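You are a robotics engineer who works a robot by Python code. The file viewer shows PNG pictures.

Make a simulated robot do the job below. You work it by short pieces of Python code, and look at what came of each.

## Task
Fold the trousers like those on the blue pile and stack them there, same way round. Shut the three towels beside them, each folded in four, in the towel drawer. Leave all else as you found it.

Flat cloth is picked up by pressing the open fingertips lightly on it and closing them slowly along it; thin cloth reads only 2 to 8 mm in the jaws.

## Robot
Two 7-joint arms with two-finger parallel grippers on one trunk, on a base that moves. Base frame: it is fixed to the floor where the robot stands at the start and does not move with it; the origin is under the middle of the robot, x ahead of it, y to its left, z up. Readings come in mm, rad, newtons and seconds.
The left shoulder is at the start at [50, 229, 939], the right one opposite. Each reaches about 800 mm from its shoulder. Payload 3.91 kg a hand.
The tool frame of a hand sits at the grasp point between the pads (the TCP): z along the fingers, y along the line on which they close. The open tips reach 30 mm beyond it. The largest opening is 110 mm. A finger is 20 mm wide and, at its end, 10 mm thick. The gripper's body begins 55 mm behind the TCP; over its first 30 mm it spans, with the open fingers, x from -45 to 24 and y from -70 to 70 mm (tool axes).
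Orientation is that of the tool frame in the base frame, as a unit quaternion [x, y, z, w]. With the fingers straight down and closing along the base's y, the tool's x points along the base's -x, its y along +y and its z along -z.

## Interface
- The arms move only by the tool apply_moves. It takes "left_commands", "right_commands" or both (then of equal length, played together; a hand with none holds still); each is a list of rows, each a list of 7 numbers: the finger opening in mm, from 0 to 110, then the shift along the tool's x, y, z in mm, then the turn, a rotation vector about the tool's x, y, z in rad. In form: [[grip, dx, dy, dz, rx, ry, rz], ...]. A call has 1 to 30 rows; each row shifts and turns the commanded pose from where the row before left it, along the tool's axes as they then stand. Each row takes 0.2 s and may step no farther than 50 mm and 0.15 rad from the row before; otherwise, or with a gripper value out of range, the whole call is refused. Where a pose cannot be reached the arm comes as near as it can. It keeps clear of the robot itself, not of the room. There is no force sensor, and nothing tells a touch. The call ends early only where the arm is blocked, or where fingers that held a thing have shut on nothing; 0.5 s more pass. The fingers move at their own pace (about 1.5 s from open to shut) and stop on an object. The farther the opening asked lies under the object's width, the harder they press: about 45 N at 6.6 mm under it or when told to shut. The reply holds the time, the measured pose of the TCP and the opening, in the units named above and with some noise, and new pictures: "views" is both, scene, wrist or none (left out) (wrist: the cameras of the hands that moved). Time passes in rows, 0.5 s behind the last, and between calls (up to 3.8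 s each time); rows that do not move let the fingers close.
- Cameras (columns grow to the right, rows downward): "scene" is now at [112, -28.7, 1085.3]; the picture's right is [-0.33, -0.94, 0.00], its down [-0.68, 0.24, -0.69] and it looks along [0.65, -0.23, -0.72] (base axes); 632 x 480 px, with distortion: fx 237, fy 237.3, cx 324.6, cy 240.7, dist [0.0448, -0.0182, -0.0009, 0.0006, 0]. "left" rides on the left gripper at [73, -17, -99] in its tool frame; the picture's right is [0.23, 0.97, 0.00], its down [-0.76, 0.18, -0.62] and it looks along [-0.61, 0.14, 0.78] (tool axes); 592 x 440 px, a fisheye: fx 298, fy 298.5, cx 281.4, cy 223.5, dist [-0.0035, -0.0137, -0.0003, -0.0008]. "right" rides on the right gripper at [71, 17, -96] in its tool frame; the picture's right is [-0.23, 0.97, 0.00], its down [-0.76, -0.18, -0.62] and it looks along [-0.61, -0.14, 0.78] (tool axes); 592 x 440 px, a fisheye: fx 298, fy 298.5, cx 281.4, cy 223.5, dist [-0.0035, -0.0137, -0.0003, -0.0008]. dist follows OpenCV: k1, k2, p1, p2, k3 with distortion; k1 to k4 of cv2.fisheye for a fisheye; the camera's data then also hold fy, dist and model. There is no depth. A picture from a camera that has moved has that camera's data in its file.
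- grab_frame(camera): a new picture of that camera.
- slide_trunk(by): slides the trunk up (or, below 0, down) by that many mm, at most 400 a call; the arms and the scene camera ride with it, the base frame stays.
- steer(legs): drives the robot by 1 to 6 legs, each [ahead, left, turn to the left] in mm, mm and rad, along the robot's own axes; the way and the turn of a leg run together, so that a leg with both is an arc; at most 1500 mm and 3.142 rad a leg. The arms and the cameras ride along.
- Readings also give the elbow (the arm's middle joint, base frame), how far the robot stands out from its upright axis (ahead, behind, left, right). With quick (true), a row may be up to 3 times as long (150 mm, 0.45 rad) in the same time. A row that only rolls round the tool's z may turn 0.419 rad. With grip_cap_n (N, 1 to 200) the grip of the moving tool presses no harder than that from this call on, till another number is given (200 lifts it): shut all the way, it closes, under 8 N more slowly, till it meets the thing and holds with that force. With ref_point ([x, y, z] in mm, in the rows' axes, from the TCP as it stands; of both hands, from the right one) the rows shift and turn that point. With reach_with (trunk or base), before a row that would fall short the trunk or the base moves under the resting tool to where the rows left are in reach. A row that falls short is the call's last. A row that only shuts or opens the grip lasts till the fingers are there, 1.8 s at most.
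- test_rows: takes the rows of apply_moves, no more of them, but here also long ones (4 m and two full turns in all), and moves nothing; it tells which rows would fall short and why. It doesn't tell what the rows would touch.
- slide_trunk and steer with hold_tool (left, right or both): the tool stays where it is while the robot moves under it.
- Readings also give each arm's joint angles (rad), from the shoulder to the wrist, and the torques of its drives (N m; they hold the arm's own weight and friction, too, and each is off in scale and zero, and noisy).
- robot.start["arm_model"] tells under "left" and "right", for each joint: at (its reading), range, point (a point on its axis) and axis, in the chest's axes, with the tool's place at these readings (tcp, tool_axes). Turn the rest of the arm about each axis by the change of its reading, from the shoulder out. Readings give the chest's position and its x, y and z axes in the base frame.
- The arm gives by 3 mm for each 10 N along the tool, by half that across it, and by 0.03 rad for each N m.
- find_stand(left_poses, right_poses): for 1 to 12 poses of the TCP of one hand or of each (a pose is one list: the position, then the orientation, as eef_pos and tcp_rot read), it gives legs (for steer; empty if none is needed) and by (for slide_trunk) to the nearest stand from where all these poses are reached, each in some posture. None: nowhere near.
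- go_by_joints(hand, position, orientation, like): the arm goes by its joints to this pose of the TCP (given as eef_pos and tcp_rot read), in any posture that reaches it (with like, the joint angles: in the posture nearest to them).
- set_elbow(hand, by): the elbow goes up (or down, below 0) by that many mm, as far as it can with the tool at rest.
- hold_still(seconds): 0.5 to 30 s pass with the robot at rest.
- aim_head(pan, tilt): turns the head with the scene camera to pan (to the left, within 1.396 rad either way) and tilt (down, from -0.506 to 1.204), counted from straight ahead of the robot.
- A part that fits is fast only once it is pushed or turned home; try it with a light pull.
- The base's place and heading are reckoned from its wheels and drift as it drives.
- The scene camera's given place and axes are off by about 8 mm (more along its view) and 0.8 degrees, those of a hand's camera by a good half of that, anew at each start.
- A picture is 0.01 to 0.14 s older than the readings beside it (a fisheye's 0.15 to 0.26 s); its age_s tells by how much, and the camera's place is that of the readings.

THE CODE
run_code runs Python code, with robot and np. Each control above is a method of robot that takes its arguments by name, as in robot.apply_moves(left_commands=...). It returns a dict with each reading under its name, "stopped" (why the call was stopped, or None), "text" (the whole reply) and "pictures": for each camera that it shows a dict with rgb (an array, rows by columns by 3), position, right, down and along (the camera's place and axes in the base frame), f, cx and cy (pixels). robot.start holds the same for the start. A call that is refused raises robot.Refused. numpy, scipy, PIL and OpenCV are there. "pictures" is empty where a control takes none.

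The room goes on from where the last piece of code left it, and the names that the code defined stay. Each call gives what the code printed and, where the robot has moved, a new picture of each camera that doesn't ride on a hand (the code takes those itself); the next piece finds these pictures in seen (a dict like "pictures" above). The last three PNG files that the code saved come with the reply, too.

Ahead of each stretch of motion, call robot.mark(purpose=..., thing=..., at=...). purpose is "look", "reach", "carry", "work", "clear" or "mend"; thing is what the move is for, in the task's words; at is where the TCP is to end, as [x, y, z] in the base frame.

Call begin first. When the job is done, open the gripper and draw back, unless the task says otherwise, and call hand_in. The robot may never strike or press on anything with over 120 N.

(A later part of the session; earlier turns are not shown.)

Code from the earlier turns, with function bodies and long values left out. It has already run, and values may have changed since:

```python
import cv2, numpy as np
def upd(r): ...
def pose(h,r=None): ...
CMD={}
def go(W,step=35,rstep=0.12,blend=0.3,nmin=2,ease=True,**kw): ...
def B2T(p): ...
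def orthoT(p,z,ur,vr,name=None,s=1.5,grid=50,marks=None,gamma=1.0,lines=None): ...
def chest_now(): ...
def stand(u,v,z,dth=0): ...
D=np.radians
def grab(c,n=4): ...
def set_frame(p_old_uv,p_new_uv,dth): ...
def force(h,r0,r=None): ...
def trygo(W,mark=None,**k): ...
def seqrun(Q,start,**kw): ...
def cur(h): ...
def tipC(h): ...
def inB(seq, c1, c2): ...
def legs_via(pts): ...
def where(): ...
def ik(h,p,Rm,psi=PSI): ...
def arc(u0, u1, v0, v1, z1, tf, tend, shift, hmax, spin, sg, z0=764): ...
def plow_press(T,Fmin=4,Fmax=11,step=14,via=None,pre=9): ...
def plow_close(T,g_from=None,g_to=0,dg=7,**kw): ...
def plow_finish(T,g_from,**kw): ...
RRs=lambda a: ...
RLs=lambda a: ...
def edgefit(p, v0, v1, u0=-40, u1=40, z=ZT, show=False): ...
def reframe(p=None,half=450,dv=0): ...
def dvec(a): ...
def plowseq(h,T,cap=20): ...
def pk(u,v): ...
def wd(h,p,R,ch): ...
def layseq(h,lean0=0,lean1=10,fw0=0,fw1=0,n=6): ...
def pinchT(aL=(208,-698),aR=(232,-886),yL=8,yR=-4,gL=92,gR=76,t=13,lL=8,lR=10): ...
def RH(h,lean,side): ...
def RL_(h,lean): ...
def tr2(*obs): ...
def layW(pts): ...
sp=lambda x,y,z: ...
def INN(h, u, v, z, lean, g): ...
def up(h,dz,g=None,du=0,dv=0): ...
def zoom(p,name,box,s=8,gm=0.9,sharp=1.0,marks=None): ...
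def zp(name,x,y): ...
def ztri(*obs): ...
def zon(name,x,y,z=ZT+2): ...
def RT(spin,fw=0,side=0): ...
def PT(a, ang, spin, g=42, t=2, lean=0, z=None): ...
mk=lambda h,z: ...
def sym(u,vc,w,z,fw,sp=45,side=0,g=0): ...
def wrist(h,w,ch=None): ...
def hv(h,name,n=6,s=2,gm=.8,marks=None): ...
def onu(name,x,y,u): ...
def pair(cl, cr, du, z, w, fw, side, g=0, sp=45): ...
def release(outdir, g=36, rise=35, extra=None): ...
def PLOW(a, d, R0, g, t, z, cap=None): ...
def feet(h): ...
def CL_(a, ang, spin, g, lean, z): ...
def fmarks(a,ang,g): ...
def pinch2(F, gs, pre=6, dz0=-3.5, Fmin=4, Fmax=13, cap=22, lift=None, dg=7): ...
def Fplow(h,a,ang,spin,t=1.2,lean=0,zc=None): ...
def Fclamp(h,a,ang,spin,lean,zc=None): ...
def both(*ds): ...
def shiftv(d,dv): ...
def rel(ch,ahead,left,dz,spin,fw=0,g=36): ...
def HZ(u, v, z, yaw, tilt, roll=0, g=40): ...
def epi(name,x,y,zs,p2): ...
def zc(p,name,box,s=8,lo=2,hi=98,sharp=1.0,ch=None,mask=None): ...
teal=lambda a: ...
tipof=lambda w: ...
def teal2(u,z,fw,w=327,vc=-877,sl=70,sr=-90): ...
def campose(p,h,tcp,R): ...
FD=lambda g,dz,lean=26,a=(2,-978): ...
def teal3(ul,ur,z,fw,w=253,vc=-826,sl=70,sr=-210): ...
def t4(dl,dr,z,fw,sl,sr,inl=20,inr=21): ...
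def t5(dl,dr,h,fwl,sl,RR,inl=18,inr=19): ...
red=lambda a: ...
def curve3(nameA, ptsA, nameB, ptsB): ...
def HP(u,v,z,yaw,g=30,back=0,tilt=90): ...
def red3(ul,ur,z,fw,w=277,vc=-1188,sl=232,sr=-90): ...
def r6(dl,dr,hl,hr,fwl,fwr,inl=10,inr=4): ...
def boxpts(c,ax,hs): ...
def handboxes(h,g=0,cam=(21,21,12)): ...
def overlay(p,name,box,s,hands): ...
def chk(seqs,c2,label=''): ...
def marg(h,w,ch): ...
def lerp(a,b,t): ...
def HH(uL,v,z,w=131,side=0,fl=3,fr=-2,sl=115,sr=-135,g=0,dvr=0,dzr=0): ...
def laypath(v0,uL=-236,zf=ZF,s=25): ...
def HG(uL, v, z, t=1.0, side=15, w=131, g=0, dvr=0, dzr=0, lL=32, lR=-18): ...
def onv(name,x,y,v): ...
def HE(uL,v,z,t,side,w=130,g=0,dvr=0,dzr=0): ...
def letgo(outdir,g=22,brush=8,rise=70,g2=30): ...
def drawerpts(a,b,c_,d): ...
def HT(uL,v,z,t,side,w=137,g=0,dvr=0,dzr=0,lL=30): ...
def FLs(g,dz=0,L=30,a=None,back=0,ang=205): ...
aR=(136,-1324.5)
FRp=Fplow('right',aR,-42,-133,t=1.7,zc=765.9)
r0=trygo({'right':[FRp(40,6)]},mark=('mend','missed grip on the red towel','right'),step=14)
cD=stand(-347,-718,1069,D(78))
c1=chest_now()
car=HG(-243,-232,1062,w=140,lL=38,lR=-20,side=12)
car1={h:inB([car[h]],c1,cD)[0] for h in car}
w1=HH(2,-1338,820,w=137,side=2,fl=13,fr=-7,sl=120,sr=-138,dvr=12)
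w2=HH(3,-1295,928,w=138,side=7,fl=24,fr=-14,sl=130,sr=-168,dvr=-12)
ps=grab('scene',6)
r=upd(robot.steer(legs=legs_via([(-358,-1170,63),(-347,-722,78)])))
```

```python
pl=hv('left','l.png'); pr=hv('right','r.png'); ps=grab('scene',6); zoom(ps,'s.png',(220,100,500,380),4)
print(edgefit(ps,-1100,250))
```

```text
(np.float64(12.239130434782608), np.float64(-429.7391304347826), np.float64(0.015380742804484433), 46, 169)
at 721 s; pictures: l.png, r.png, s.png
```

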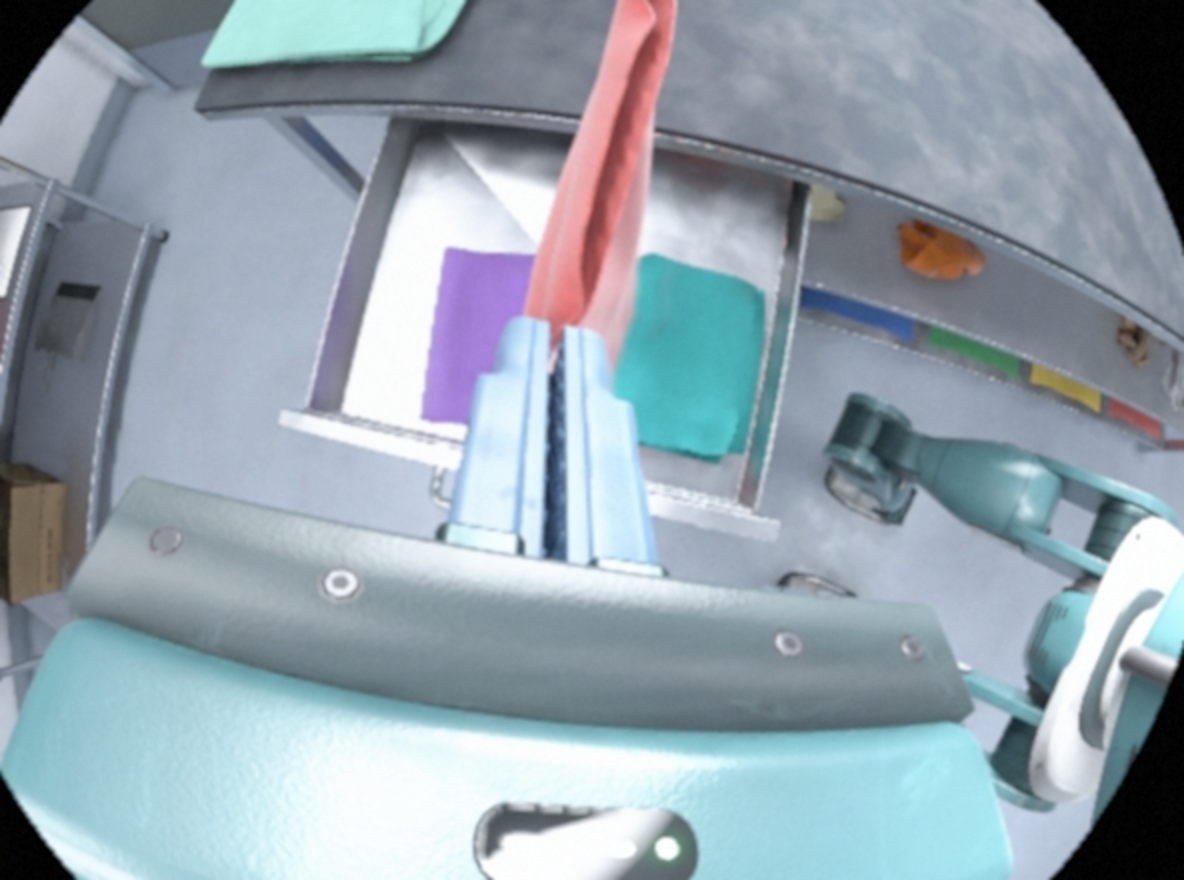

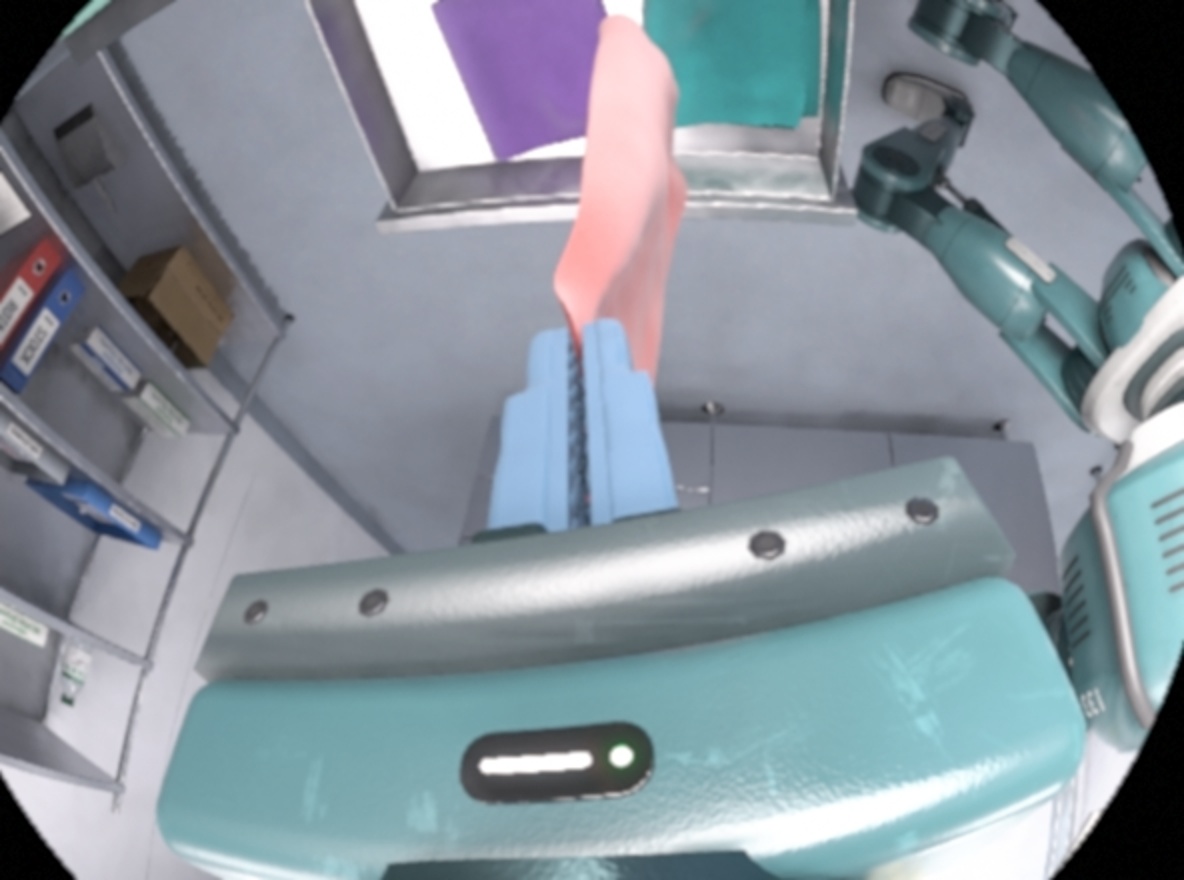

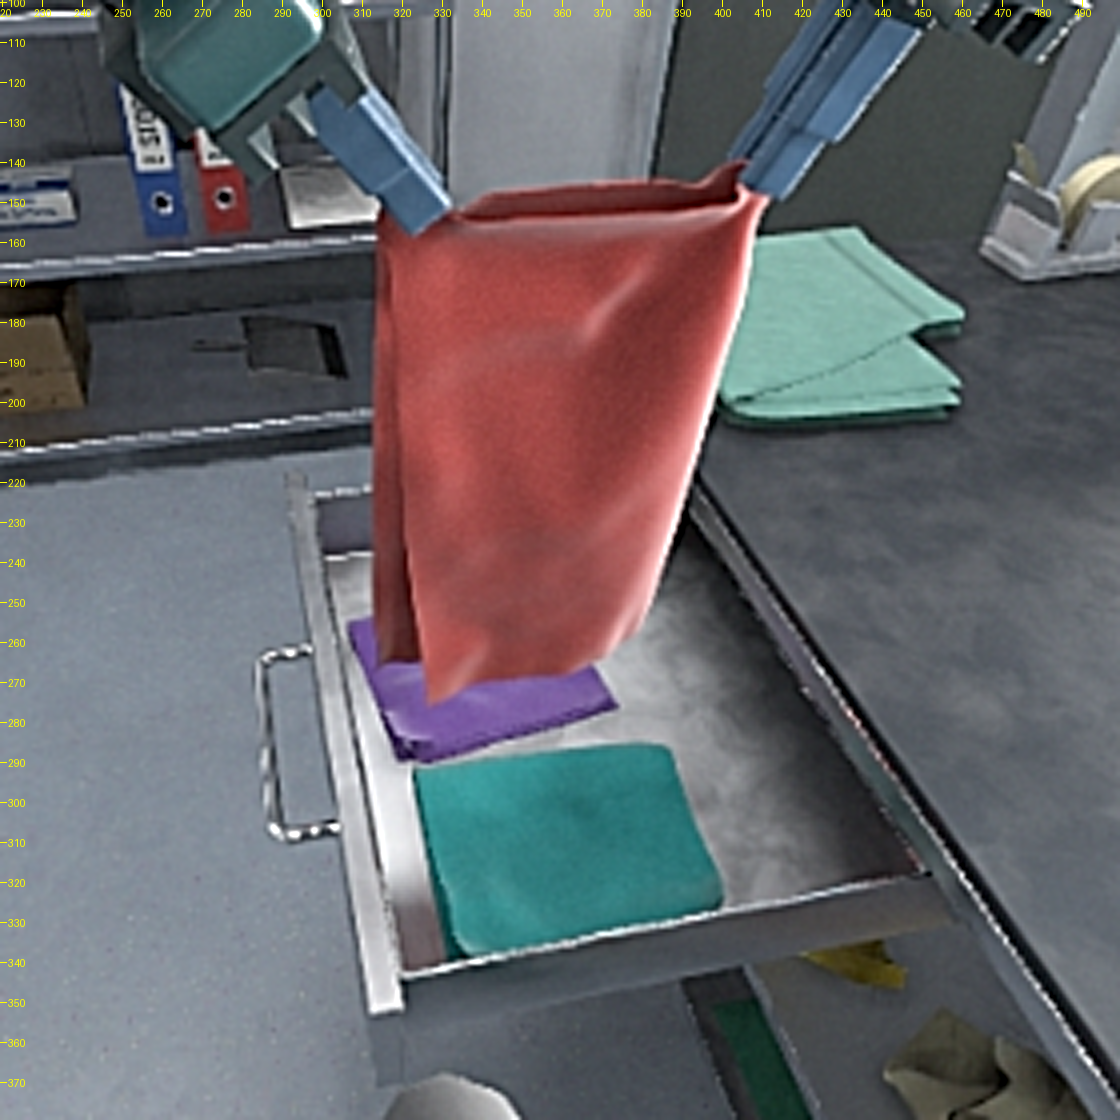

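```python
c,vm,k,n,N=edgefit(ps,-1100,250); set_frame((c,vm),(0,vm),-np.arctan(k))
pts=((369,1015),(286,476),(403,976),(928,874))
P=drawerpts(*pts); dv=np.mean([P[0][1]+409.1,P[2][1]+386.4,P[3][1]+386.5]); print('dv',dv)
set_frame((0,dv),(0,0),0); P=drawerpts(*pts)
print(where(),tipC('left'),tipC('right'))
print('purple',zon('s.png',620,707,647),zon('s.png',398,760,646),zon('s.png',348,621,655))
print('near corner',ztri(('s.png',428,706),('r.png',686,205)))
print('fold bottom',ztri(('s.png',641,630),('r.png',612,16)))
for z in (775,785): print([zon('s.png',x,y,z) for x,y in ((379,664),(428,706),(480,682),(560,675),(605,660),(641,630))],[zon('r.png',x,y,z) for x,y in ((612,16),(640,25),(670,65),(679,100),(686,205))])
```

```text
[array([-318., -422.,  724.]), array([-317. ,   32.5,  724. ]), array([-296.7, -400.1,  710. ]), array([   9.1, -400.5,  710. ])]
dv -13.53333333333334
[array([-318. , -408.5,  724. ]), array([-317. ,   46.1,  724. ]), array([-296.7, -386.6,  710. ]), array([   9.1, -386.9,  710. ])]
[-356.4 -730.5   78.7 1068.8] [-256.2 -241.9 1061.2] [-117.7 -241.1 1060.3]
purple [ -93.9 -190.8  647. ] [-267.5 -204.4  646. ] [-284.   -67.5  655. ]
near corner (array([-260.8, -265.4,  783.5]), [[-1.1, -1.1], [1.7, -1.8]])
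fold bottom (array([-113.2, -226.5,  774.1]), [[-0.7, -0.5], [1.1, -1.1]])
[array([-280.4, -224.3,  775. ]), array([-257.5, -262.5,  775. ]), array([-223. , -250.8,  775. ]), array([-174.1, -255.1,  775. ]), array([-143.4, -248.9,  775. ]), array([-112.5, -229.3,  775. ])] [array([-114.5, -225.1,  775. ]), array([-122.2, -241.7,  775. ]), array([-152.4, -258. ,  775. ]), array([-179.5, -262. ,  775. ]), array([-270.2, -262.5,  775. ])]
[array([-281.5, -233.2,  785. ]), array([-259.1, -270.5,  785. ]), array([-225.5, -259. ,  785. ]), array([-177.7, -263.2,  785. ]), array([-147.6, -257.2,  785. ]), array([-117.5, -238. ,  785. ])] [array([-111.5, -226.3,  785. ]), array([-119. , -242.6,  785. ]), array([-148.5, -258.5,  785. ]), array([-174.8, -262.4,  785. ]), array([-263.2, -262.8,  785. ])]
at 721 s; pictures: none, as the robot has not moved
```

```python
ZP=652.
def HT(uL,v,z,t,side,w=139.5,g=0,dvr=0,dzr=0,lL=38):
    return HH(uL,v,z,w=w,side=side,fl=4+t*(lL-4),fr=-2-t*18,sl=120+t*52,sr=-138-t*35,g=g,dvr=dvr,dzr=dzr)
path=[HT(-249,-214,ZP+310,1,10),HT(-248,-204,ZP+280,1,10),HT(-248,-185,ZP+271,1,12),HT(-248,-150,ZP+264,1,15),HT(-248,-108,ZP+238,1,19)]
print([[float(round(marg(h,w[h],chest_now()),2)) for h in w] for w in path+[HT(-248,-20,ZP+135,.7,35)]])
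r=trygo(both(*path),mark=('work','fold the red towel in four in the drawer','left'),step=14,rstep=0.08)
if r:
    print(r['left_finger_gap'],r['right_finger_gap'],tipC('left'),tipC('right'))
    pl=hv('left','l.png'); pr=hv('right','r.png'); ps=grab('scene',6); zoom(ps,'s.png',(280,200,420,330),7)
```

```text
[[0.98, 0.74], [0.97, 0.75], [0.96, 0.79], [0.92, 0.83], [0.87, 0.86], [0.63, 0.62]]
18 rows: every row is in reach
left pos [413.2 -88.4 912.8] err [ 1.1 -2.1  0.4] rot err 0.004 gap 2.3 q [1.73, 0.45, -1.869, 1.386, -1.419, 0.648, -0.482]
right pos [ 571.8 -130.5  916.9] err [-1.3 -1.2  0.2] rot err 0.006 gap 2.3 q [1.641, 0.447, -1.655, 1.012, -1.272, 1.126, 1.819]
2.3 2.3 [-246.3 -109.8  890.5] [-109.6 -109.4  890.3]
at 726 s; pictures: scene, l.png, r.png, s.png
```

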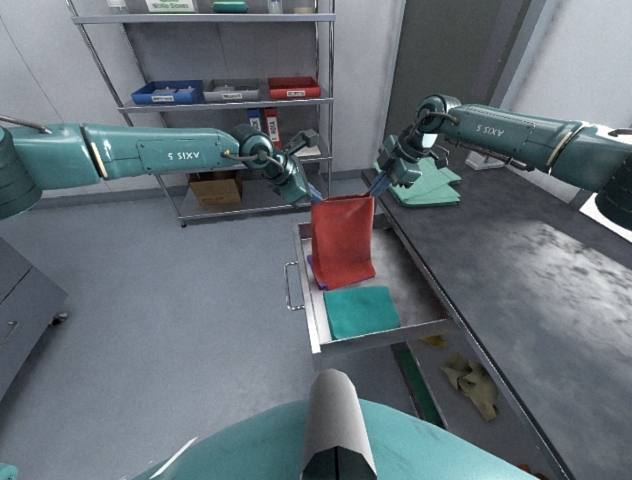

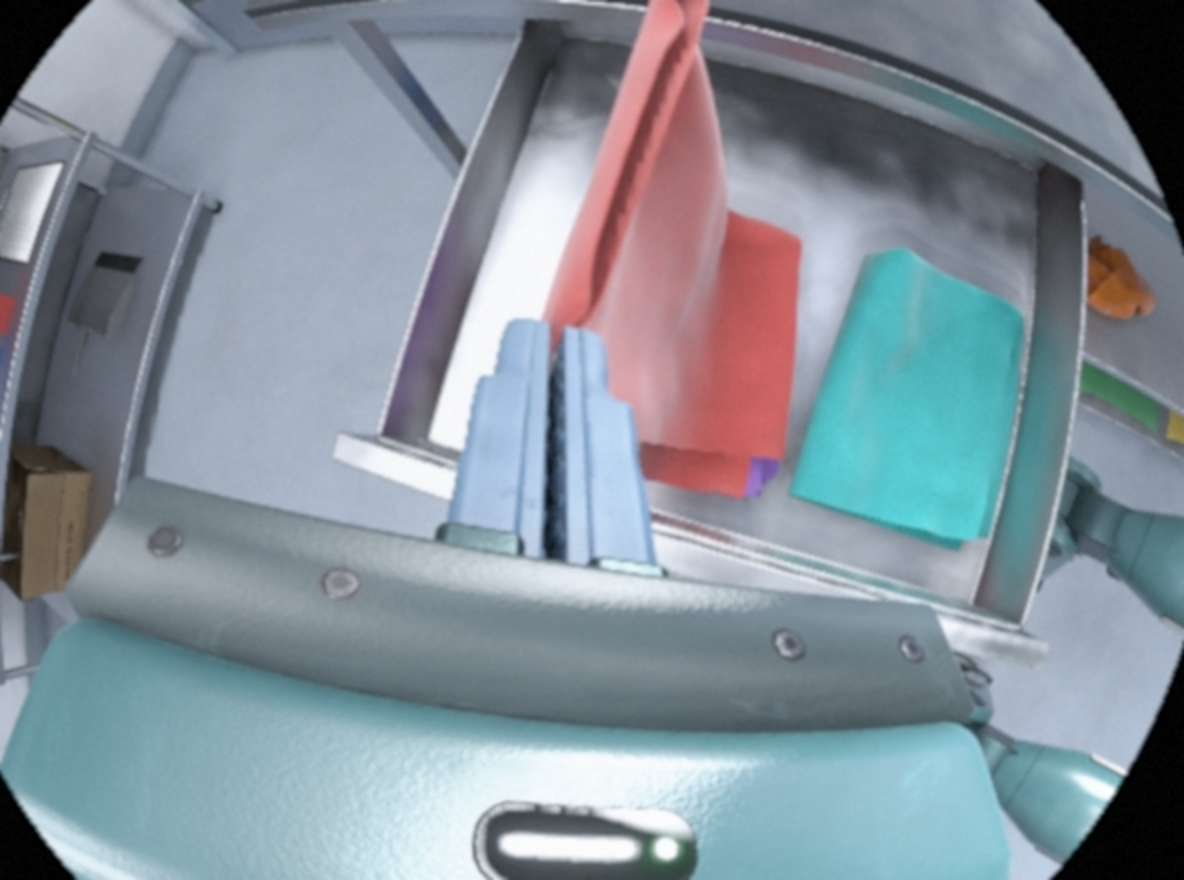

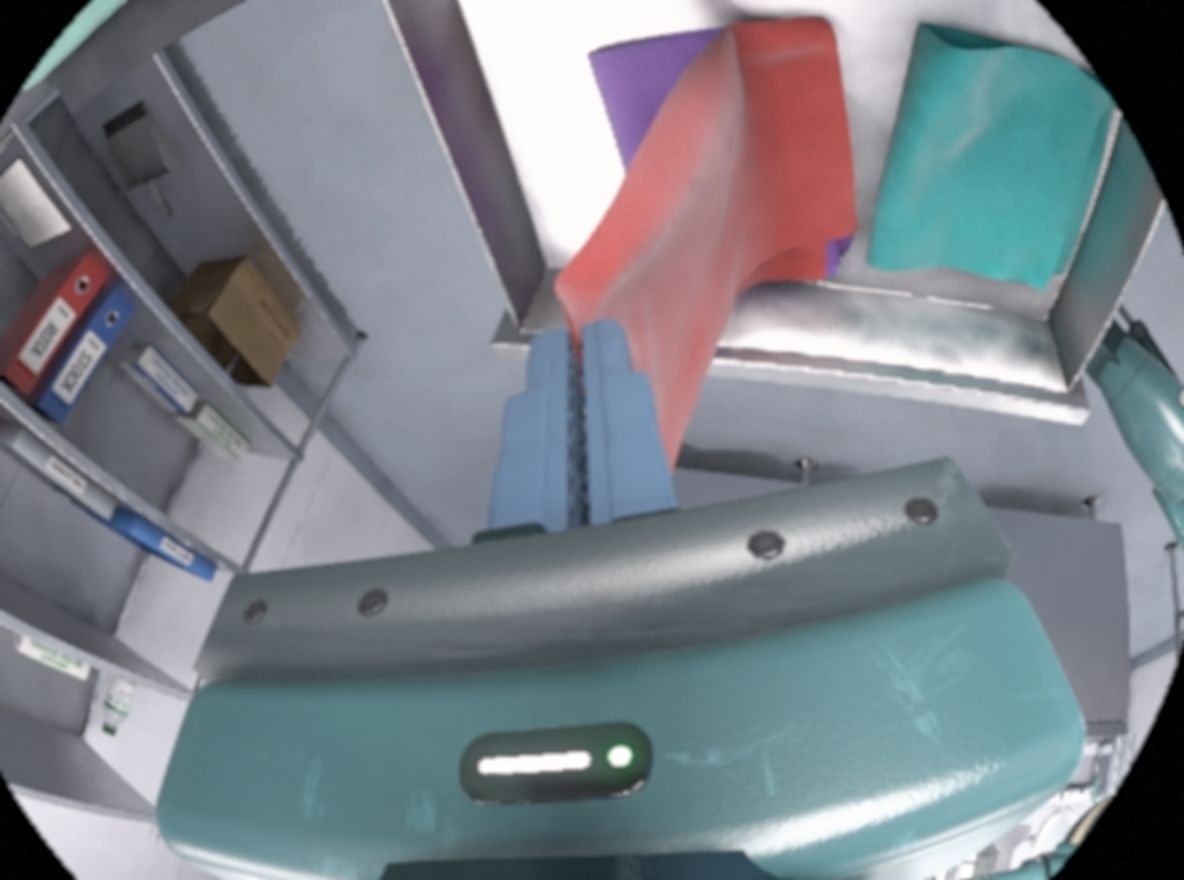

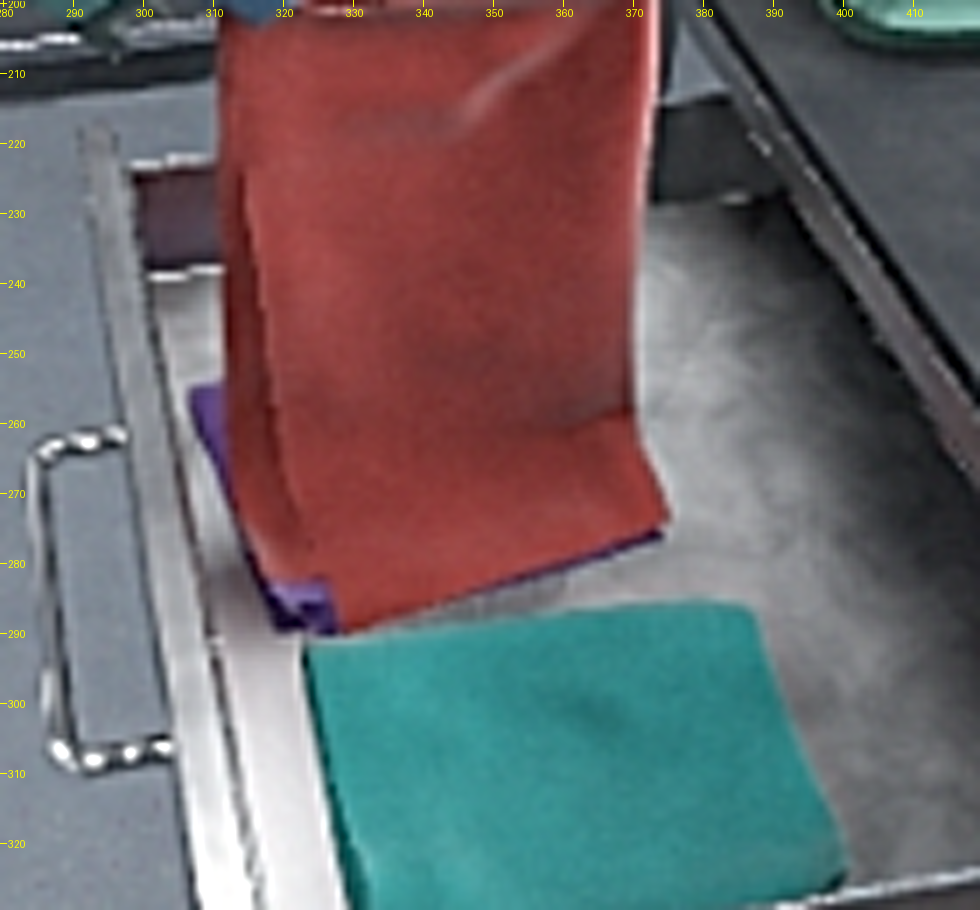

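```python
print('near corner',ztri(('l.png',782,459),('r.png',857,235),('s.png',340,632)))
print('far corner',ztri(('l.png',745,498),('r.png',825,277),('s.png',270,583)))
print('fold corner',ztri(('l.png',801,241),('r.png',830,19),('s.png',669,520)))
orthoT(pl,657,(-320,-40),(-260,0),'b.png',s=3,grid=25)
```

```text
near corner (array([-240.3, -213.1,  654.2]), [[0.8, 4.3], [-0.3, -2.3], [0.8, -1.1]])
far corner (array([-268. , -194.1,  668.9]), [[0.6, 2.4], [0.6, -2.1], [-0.0, -1.0]])
fold corner (array([ -92.6, -189.8,  658.3]), [[-0.2, 0.9], [0.3, -0.3], [0.2, -0.3]])
at 726 s; pictures: b.png
```

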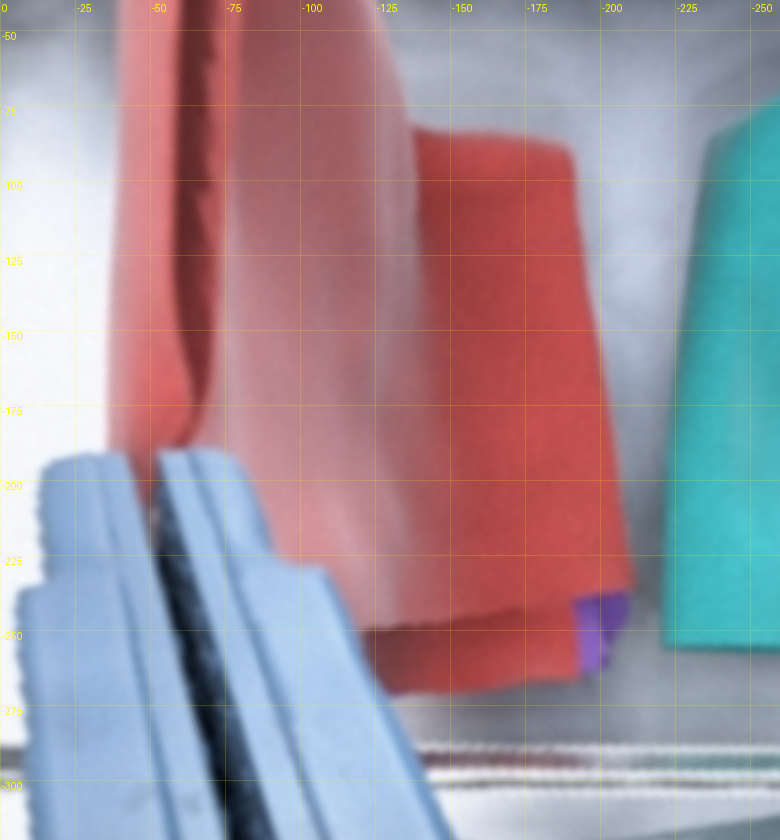

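```python
path=[HT(-268,-68,ZP+236,1,25,dvr=-20,w=138)]
print([[float(round(marg(h,w[h],chest_now()),2)) for h in w] for w in path])
r=trygo(both(*path),mark=('work','fold the red towel in four in the drawer','left'),step=12,rstep=0.08)
if r:
    print(r['left_finger_gap'],r['right_finger_gap'],tipC('left'),tipC('right'))
    pl=hv('left','l.png'); pr=hv('right','r.png'); orthoT(pl,657,(-320,-40),(-260,0),'b.png',s=3,grid=25)
```

```text
[[0.88, 0.83]]
5 rows: every row is in reach
left pos [404.  -47.8 909.7] err [ 1.  -2.3  0.3] rot err 0.005 gap 2.3 q [1.723, 0.456, -1.902, 1.319, -1.489, 0.578, -0.464]
right pos [ 555.1 -108.8  914.2] err [-1.3 -1.6  0.7] rot err 0.005 gap 2.3 q [1.634, 0.419, -1.674, 1.047, -1.347, 0.998, 1.906]
2.3 2.3 [-266.4  -70.   888.3] [-130.9  -90.   888.6]
at 727 s; pictures: scene, l.png, r.png, b.png
```

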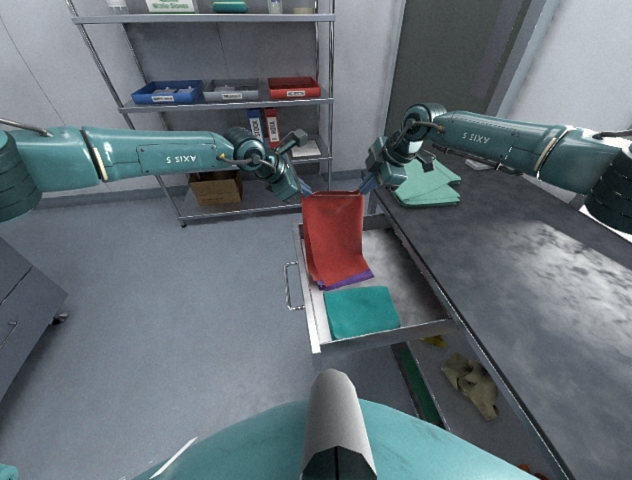

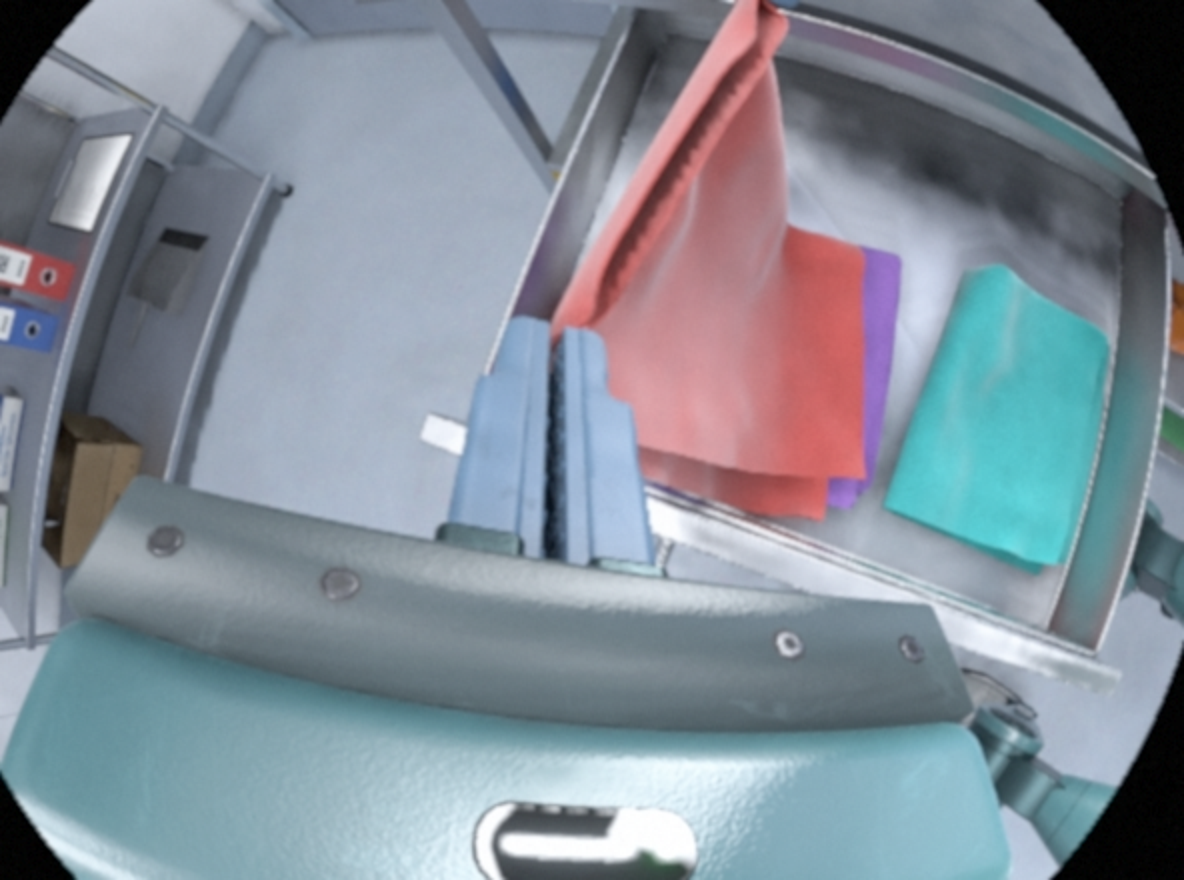

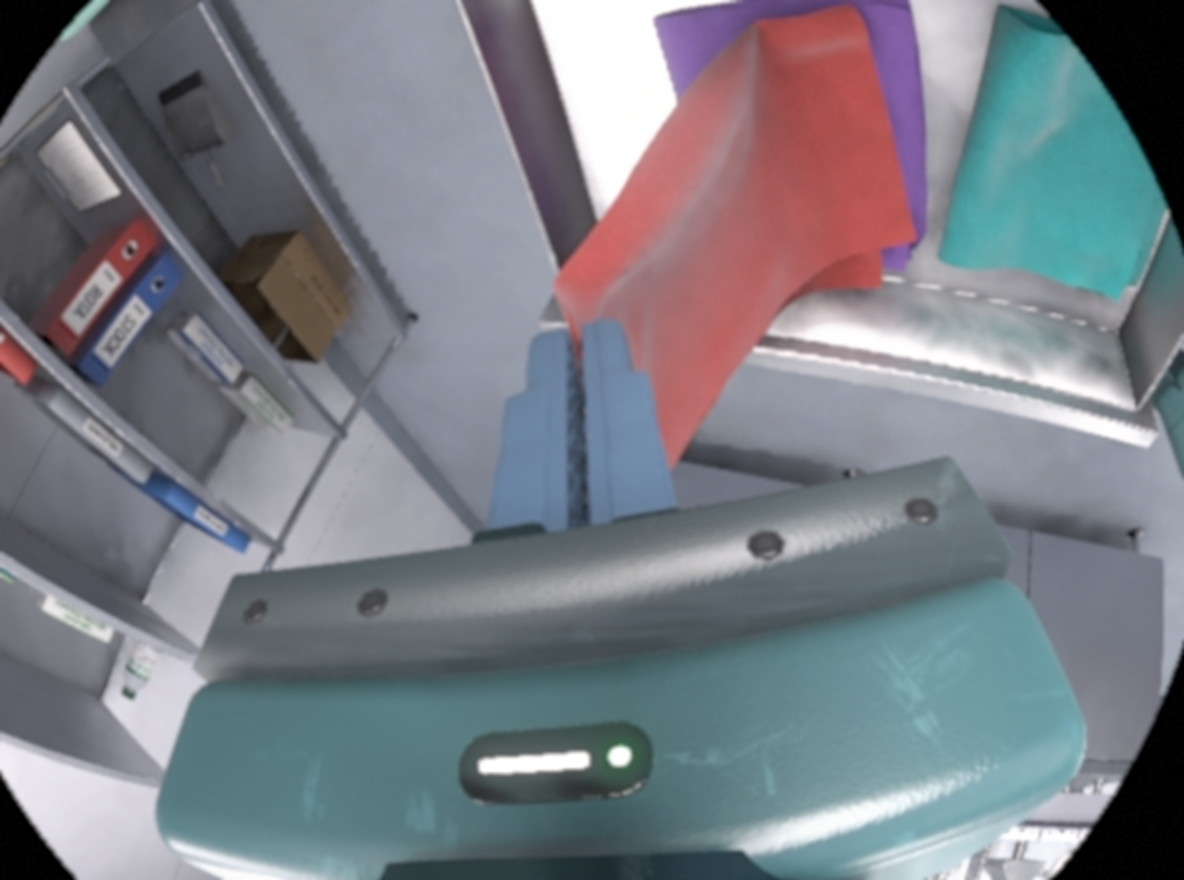

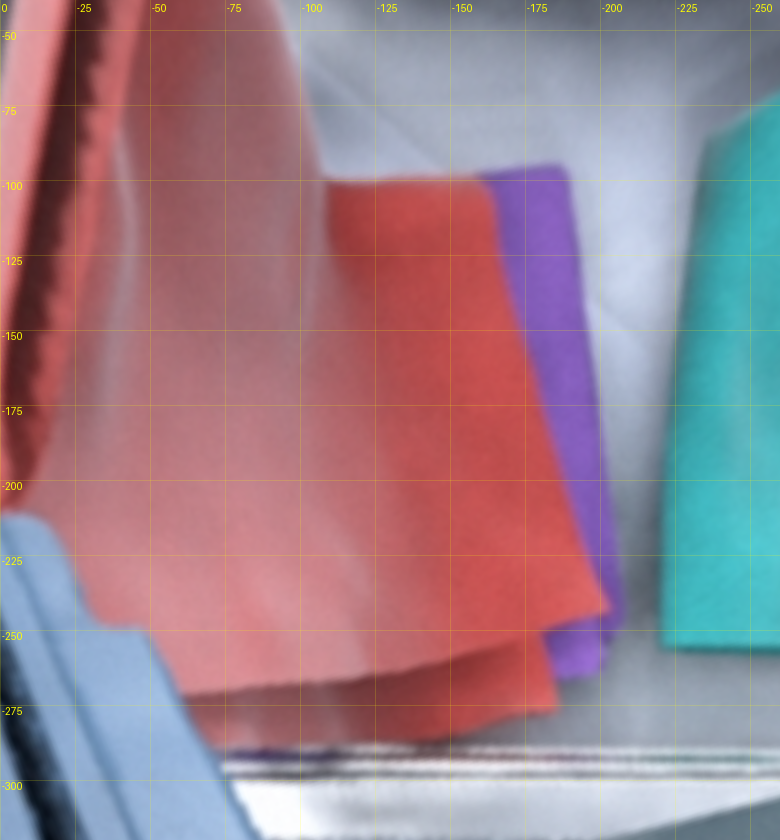

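```python
path=[HT(-252,-135,ZP+275,1,12,w=139,dvr=-6),HT(-248,-205,ZP+322,1,-6,w=140)]
print([[float(round(marg(h,w[h],chest_now()),2)) for h in w] for w in path])
r=trygo(both(*path),mark=('mend','uneven layers of the red towel','left'),step=18,rstep=0.1)
print(r['left_finger_gap'],r['right_finger_gap'],tipC('left'),tipC('right'))
```

```text
[[0.9, 0.75], [0.88, 0.46]]
10 rows: every row is in reach
left pos [ 390.1 -169.7  998.3] err [ 0.6 -2.3  0.8] rot err 0.004 gap 2.3 q [1.785, 0.487, -1.655, 1.384, -0.955, 1.096, -0.747]
right pos [ 551.5 -212.2 1003.1] err [-0.9 -1.3  1.1] rot err 0.004 gap 2.3 q [1.794, 0.422, -1.623, 0.941, -1.059, 1.702, 1.805]
2.3 2.3 [-246.8 -207.1  974.8] [-108.6 -206.5  975.1]
at 730 s; pictures: scene
```

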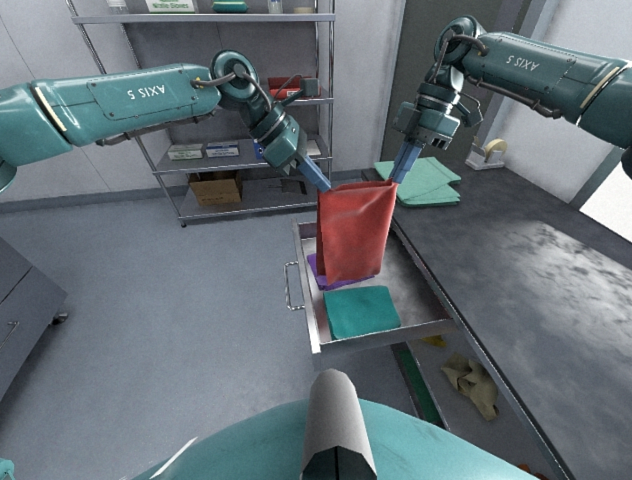

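```python
pl=hv('left','l.png'); pr=hv('right','r.png'); ps=grab('scene',6); zoom(ps,'s.png',(280,150,440,310),6)
```

```text
at 732 s; pictures: l.png, r.png, s.png
```

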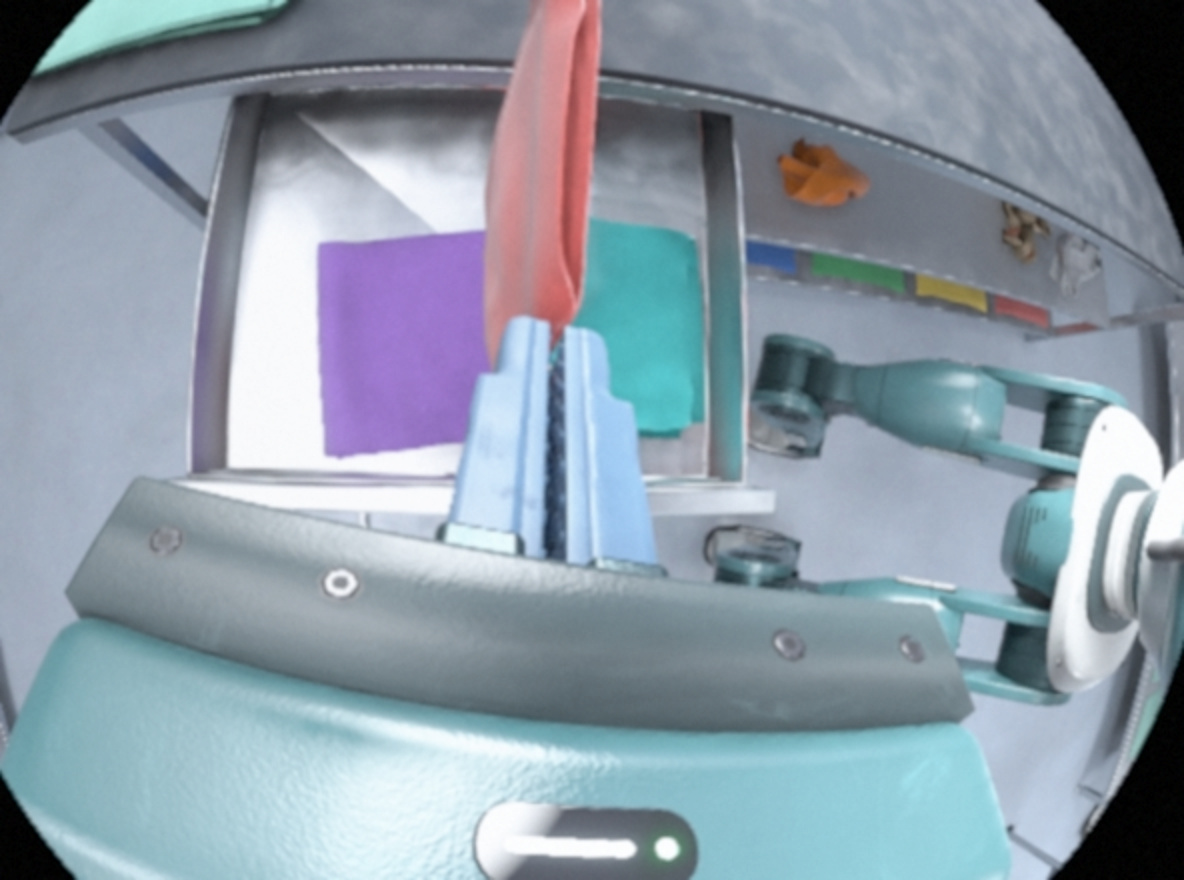

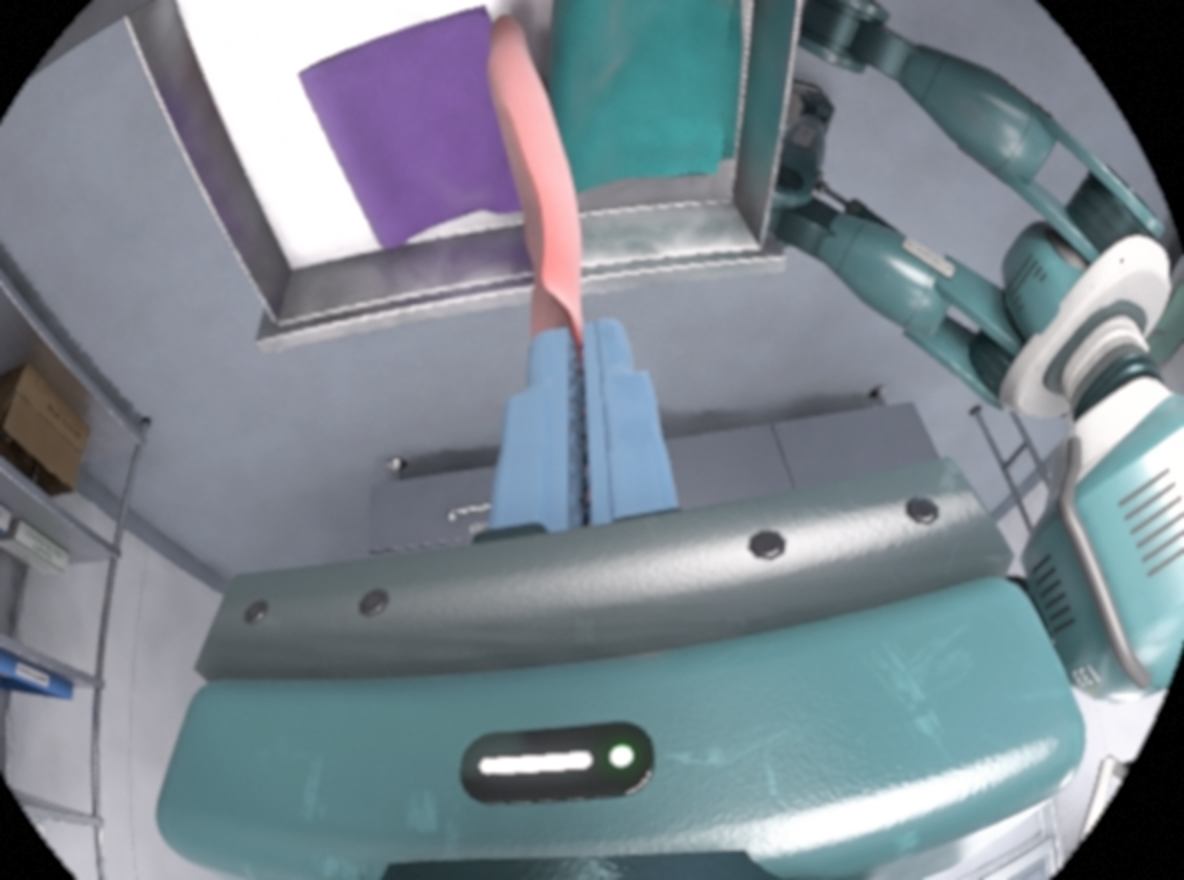

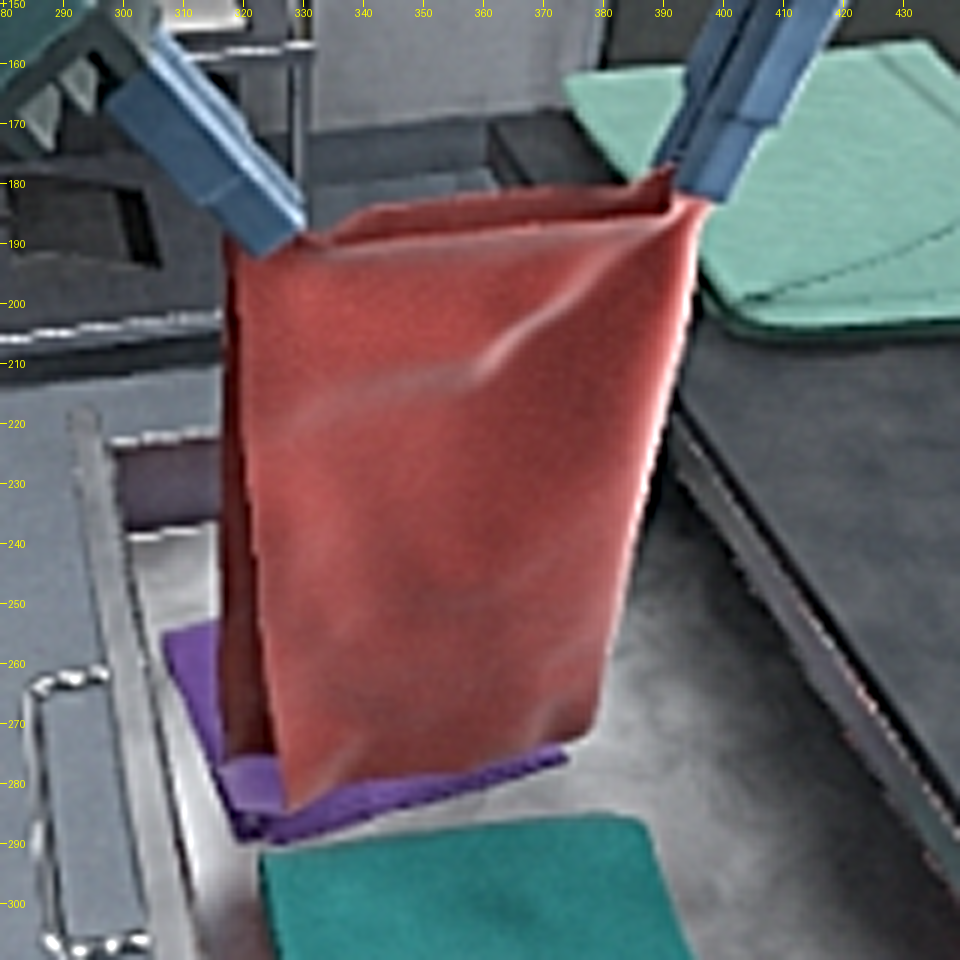

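```python
print('fold bottom',ztri(('s.png',594,735),('r.png',505,15)))
for z in (688,696): print([zon('s.png',x,y,z) for x,y in ((224,762),(288,810),(360,782),(480,765),(560,743),(594,735))])
print([zon('r.png',x,y,692) for x,y in ((505,15),(490,50),(520,25),(545,90),(572,170),(515,190))])
```

```text
fold bottom (array([ -95.4, -207.3,  687.7]), [[-0.5, -0.3], [0.7, -1.0]])
[array([-270.2, -189.9,  688. ]), array([-246.4, -223. ,  688. ]), array([-210.5, -214. ,  688. ]), array([-153.1, -215.5,  688. ]), array([-112. , -210.3,  688. ]), array([ -94.5, -208.9,  688. ])]
[array([-271.1, -196.3,  696. ]), array([-247.7, -228.9,  696. ]), array([-212.3, -220.1,  696. ]), array([-155.8, -221.5,  696. ]), array([-115.3, -216.4,  696. ]), array([ -98.1, -215. ,  696. ])]
[array([ -95.5, -206. ,  692. ]), array([-118.8, -193.6,  692. ]), array([-104.1, -214.4,  692. ]), array([-154.3, -225.5,  692. ]), array([-222.5, -238.9,  692. ]), array([-233. , -195.6,  692. ])]
at 732 s; pictures: none, as the robot has not moved
```

```python
ZP=653.
path=[HT(-246,-206,ZP+283,1,-3),HT(-246,-188,ZP+273,1,2),HT(-246,-152,ZP+264,1,8),HT(-246,-112,ZP+236,1,15,dvr=-3),HT(-246,-32,ZP+136,.7,33,dvr=-3,w=138)]
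print([[float(round(marg(h,w[h],chest_now()),2)) for h in w] for w in path])
r=trygo(both(*path),mark=('work','fold the red towel in four in the drawer','left'),step=14,rstep=0.08)
if r:
    print(r['left_finger_gap'],r['right_finger_gap'],tipC('left'),tipC('right'))
    pl=hv('left','l.png'); pr=hv('right','r.png'); orthoT(pl,658,(-320,-40),(-260,20),'b.png',s=3,grid=25)
```

```text
[[0.91, 0.56], [0.91, 0.64], [0.89, 0.71], [0.86, 0.82], [0.65, 0.67]]
20 rows: every row is in reach
left pos [438.2 -23.  811.8] err [ 0.7 -1.7  0.5] rot err 0.007 gap 2.3 q [1.597, 0.19, -2.082, 1.028, -1.752, 0.499, -0.52]
right pos [585.9 -65.4 813.7] err [-1.6 -1.   0.4] rot err 0.004 gap 2.3 q [1.445, 0.262, -1.714, 0.738, -1.436, 0.742, 1.573]
2.3 2.3 [-244.7  -33.6  789.6] [-109.4  -36.3  789.4]
at 737 s; pictures: scene, l.png, r.png, b.png
```

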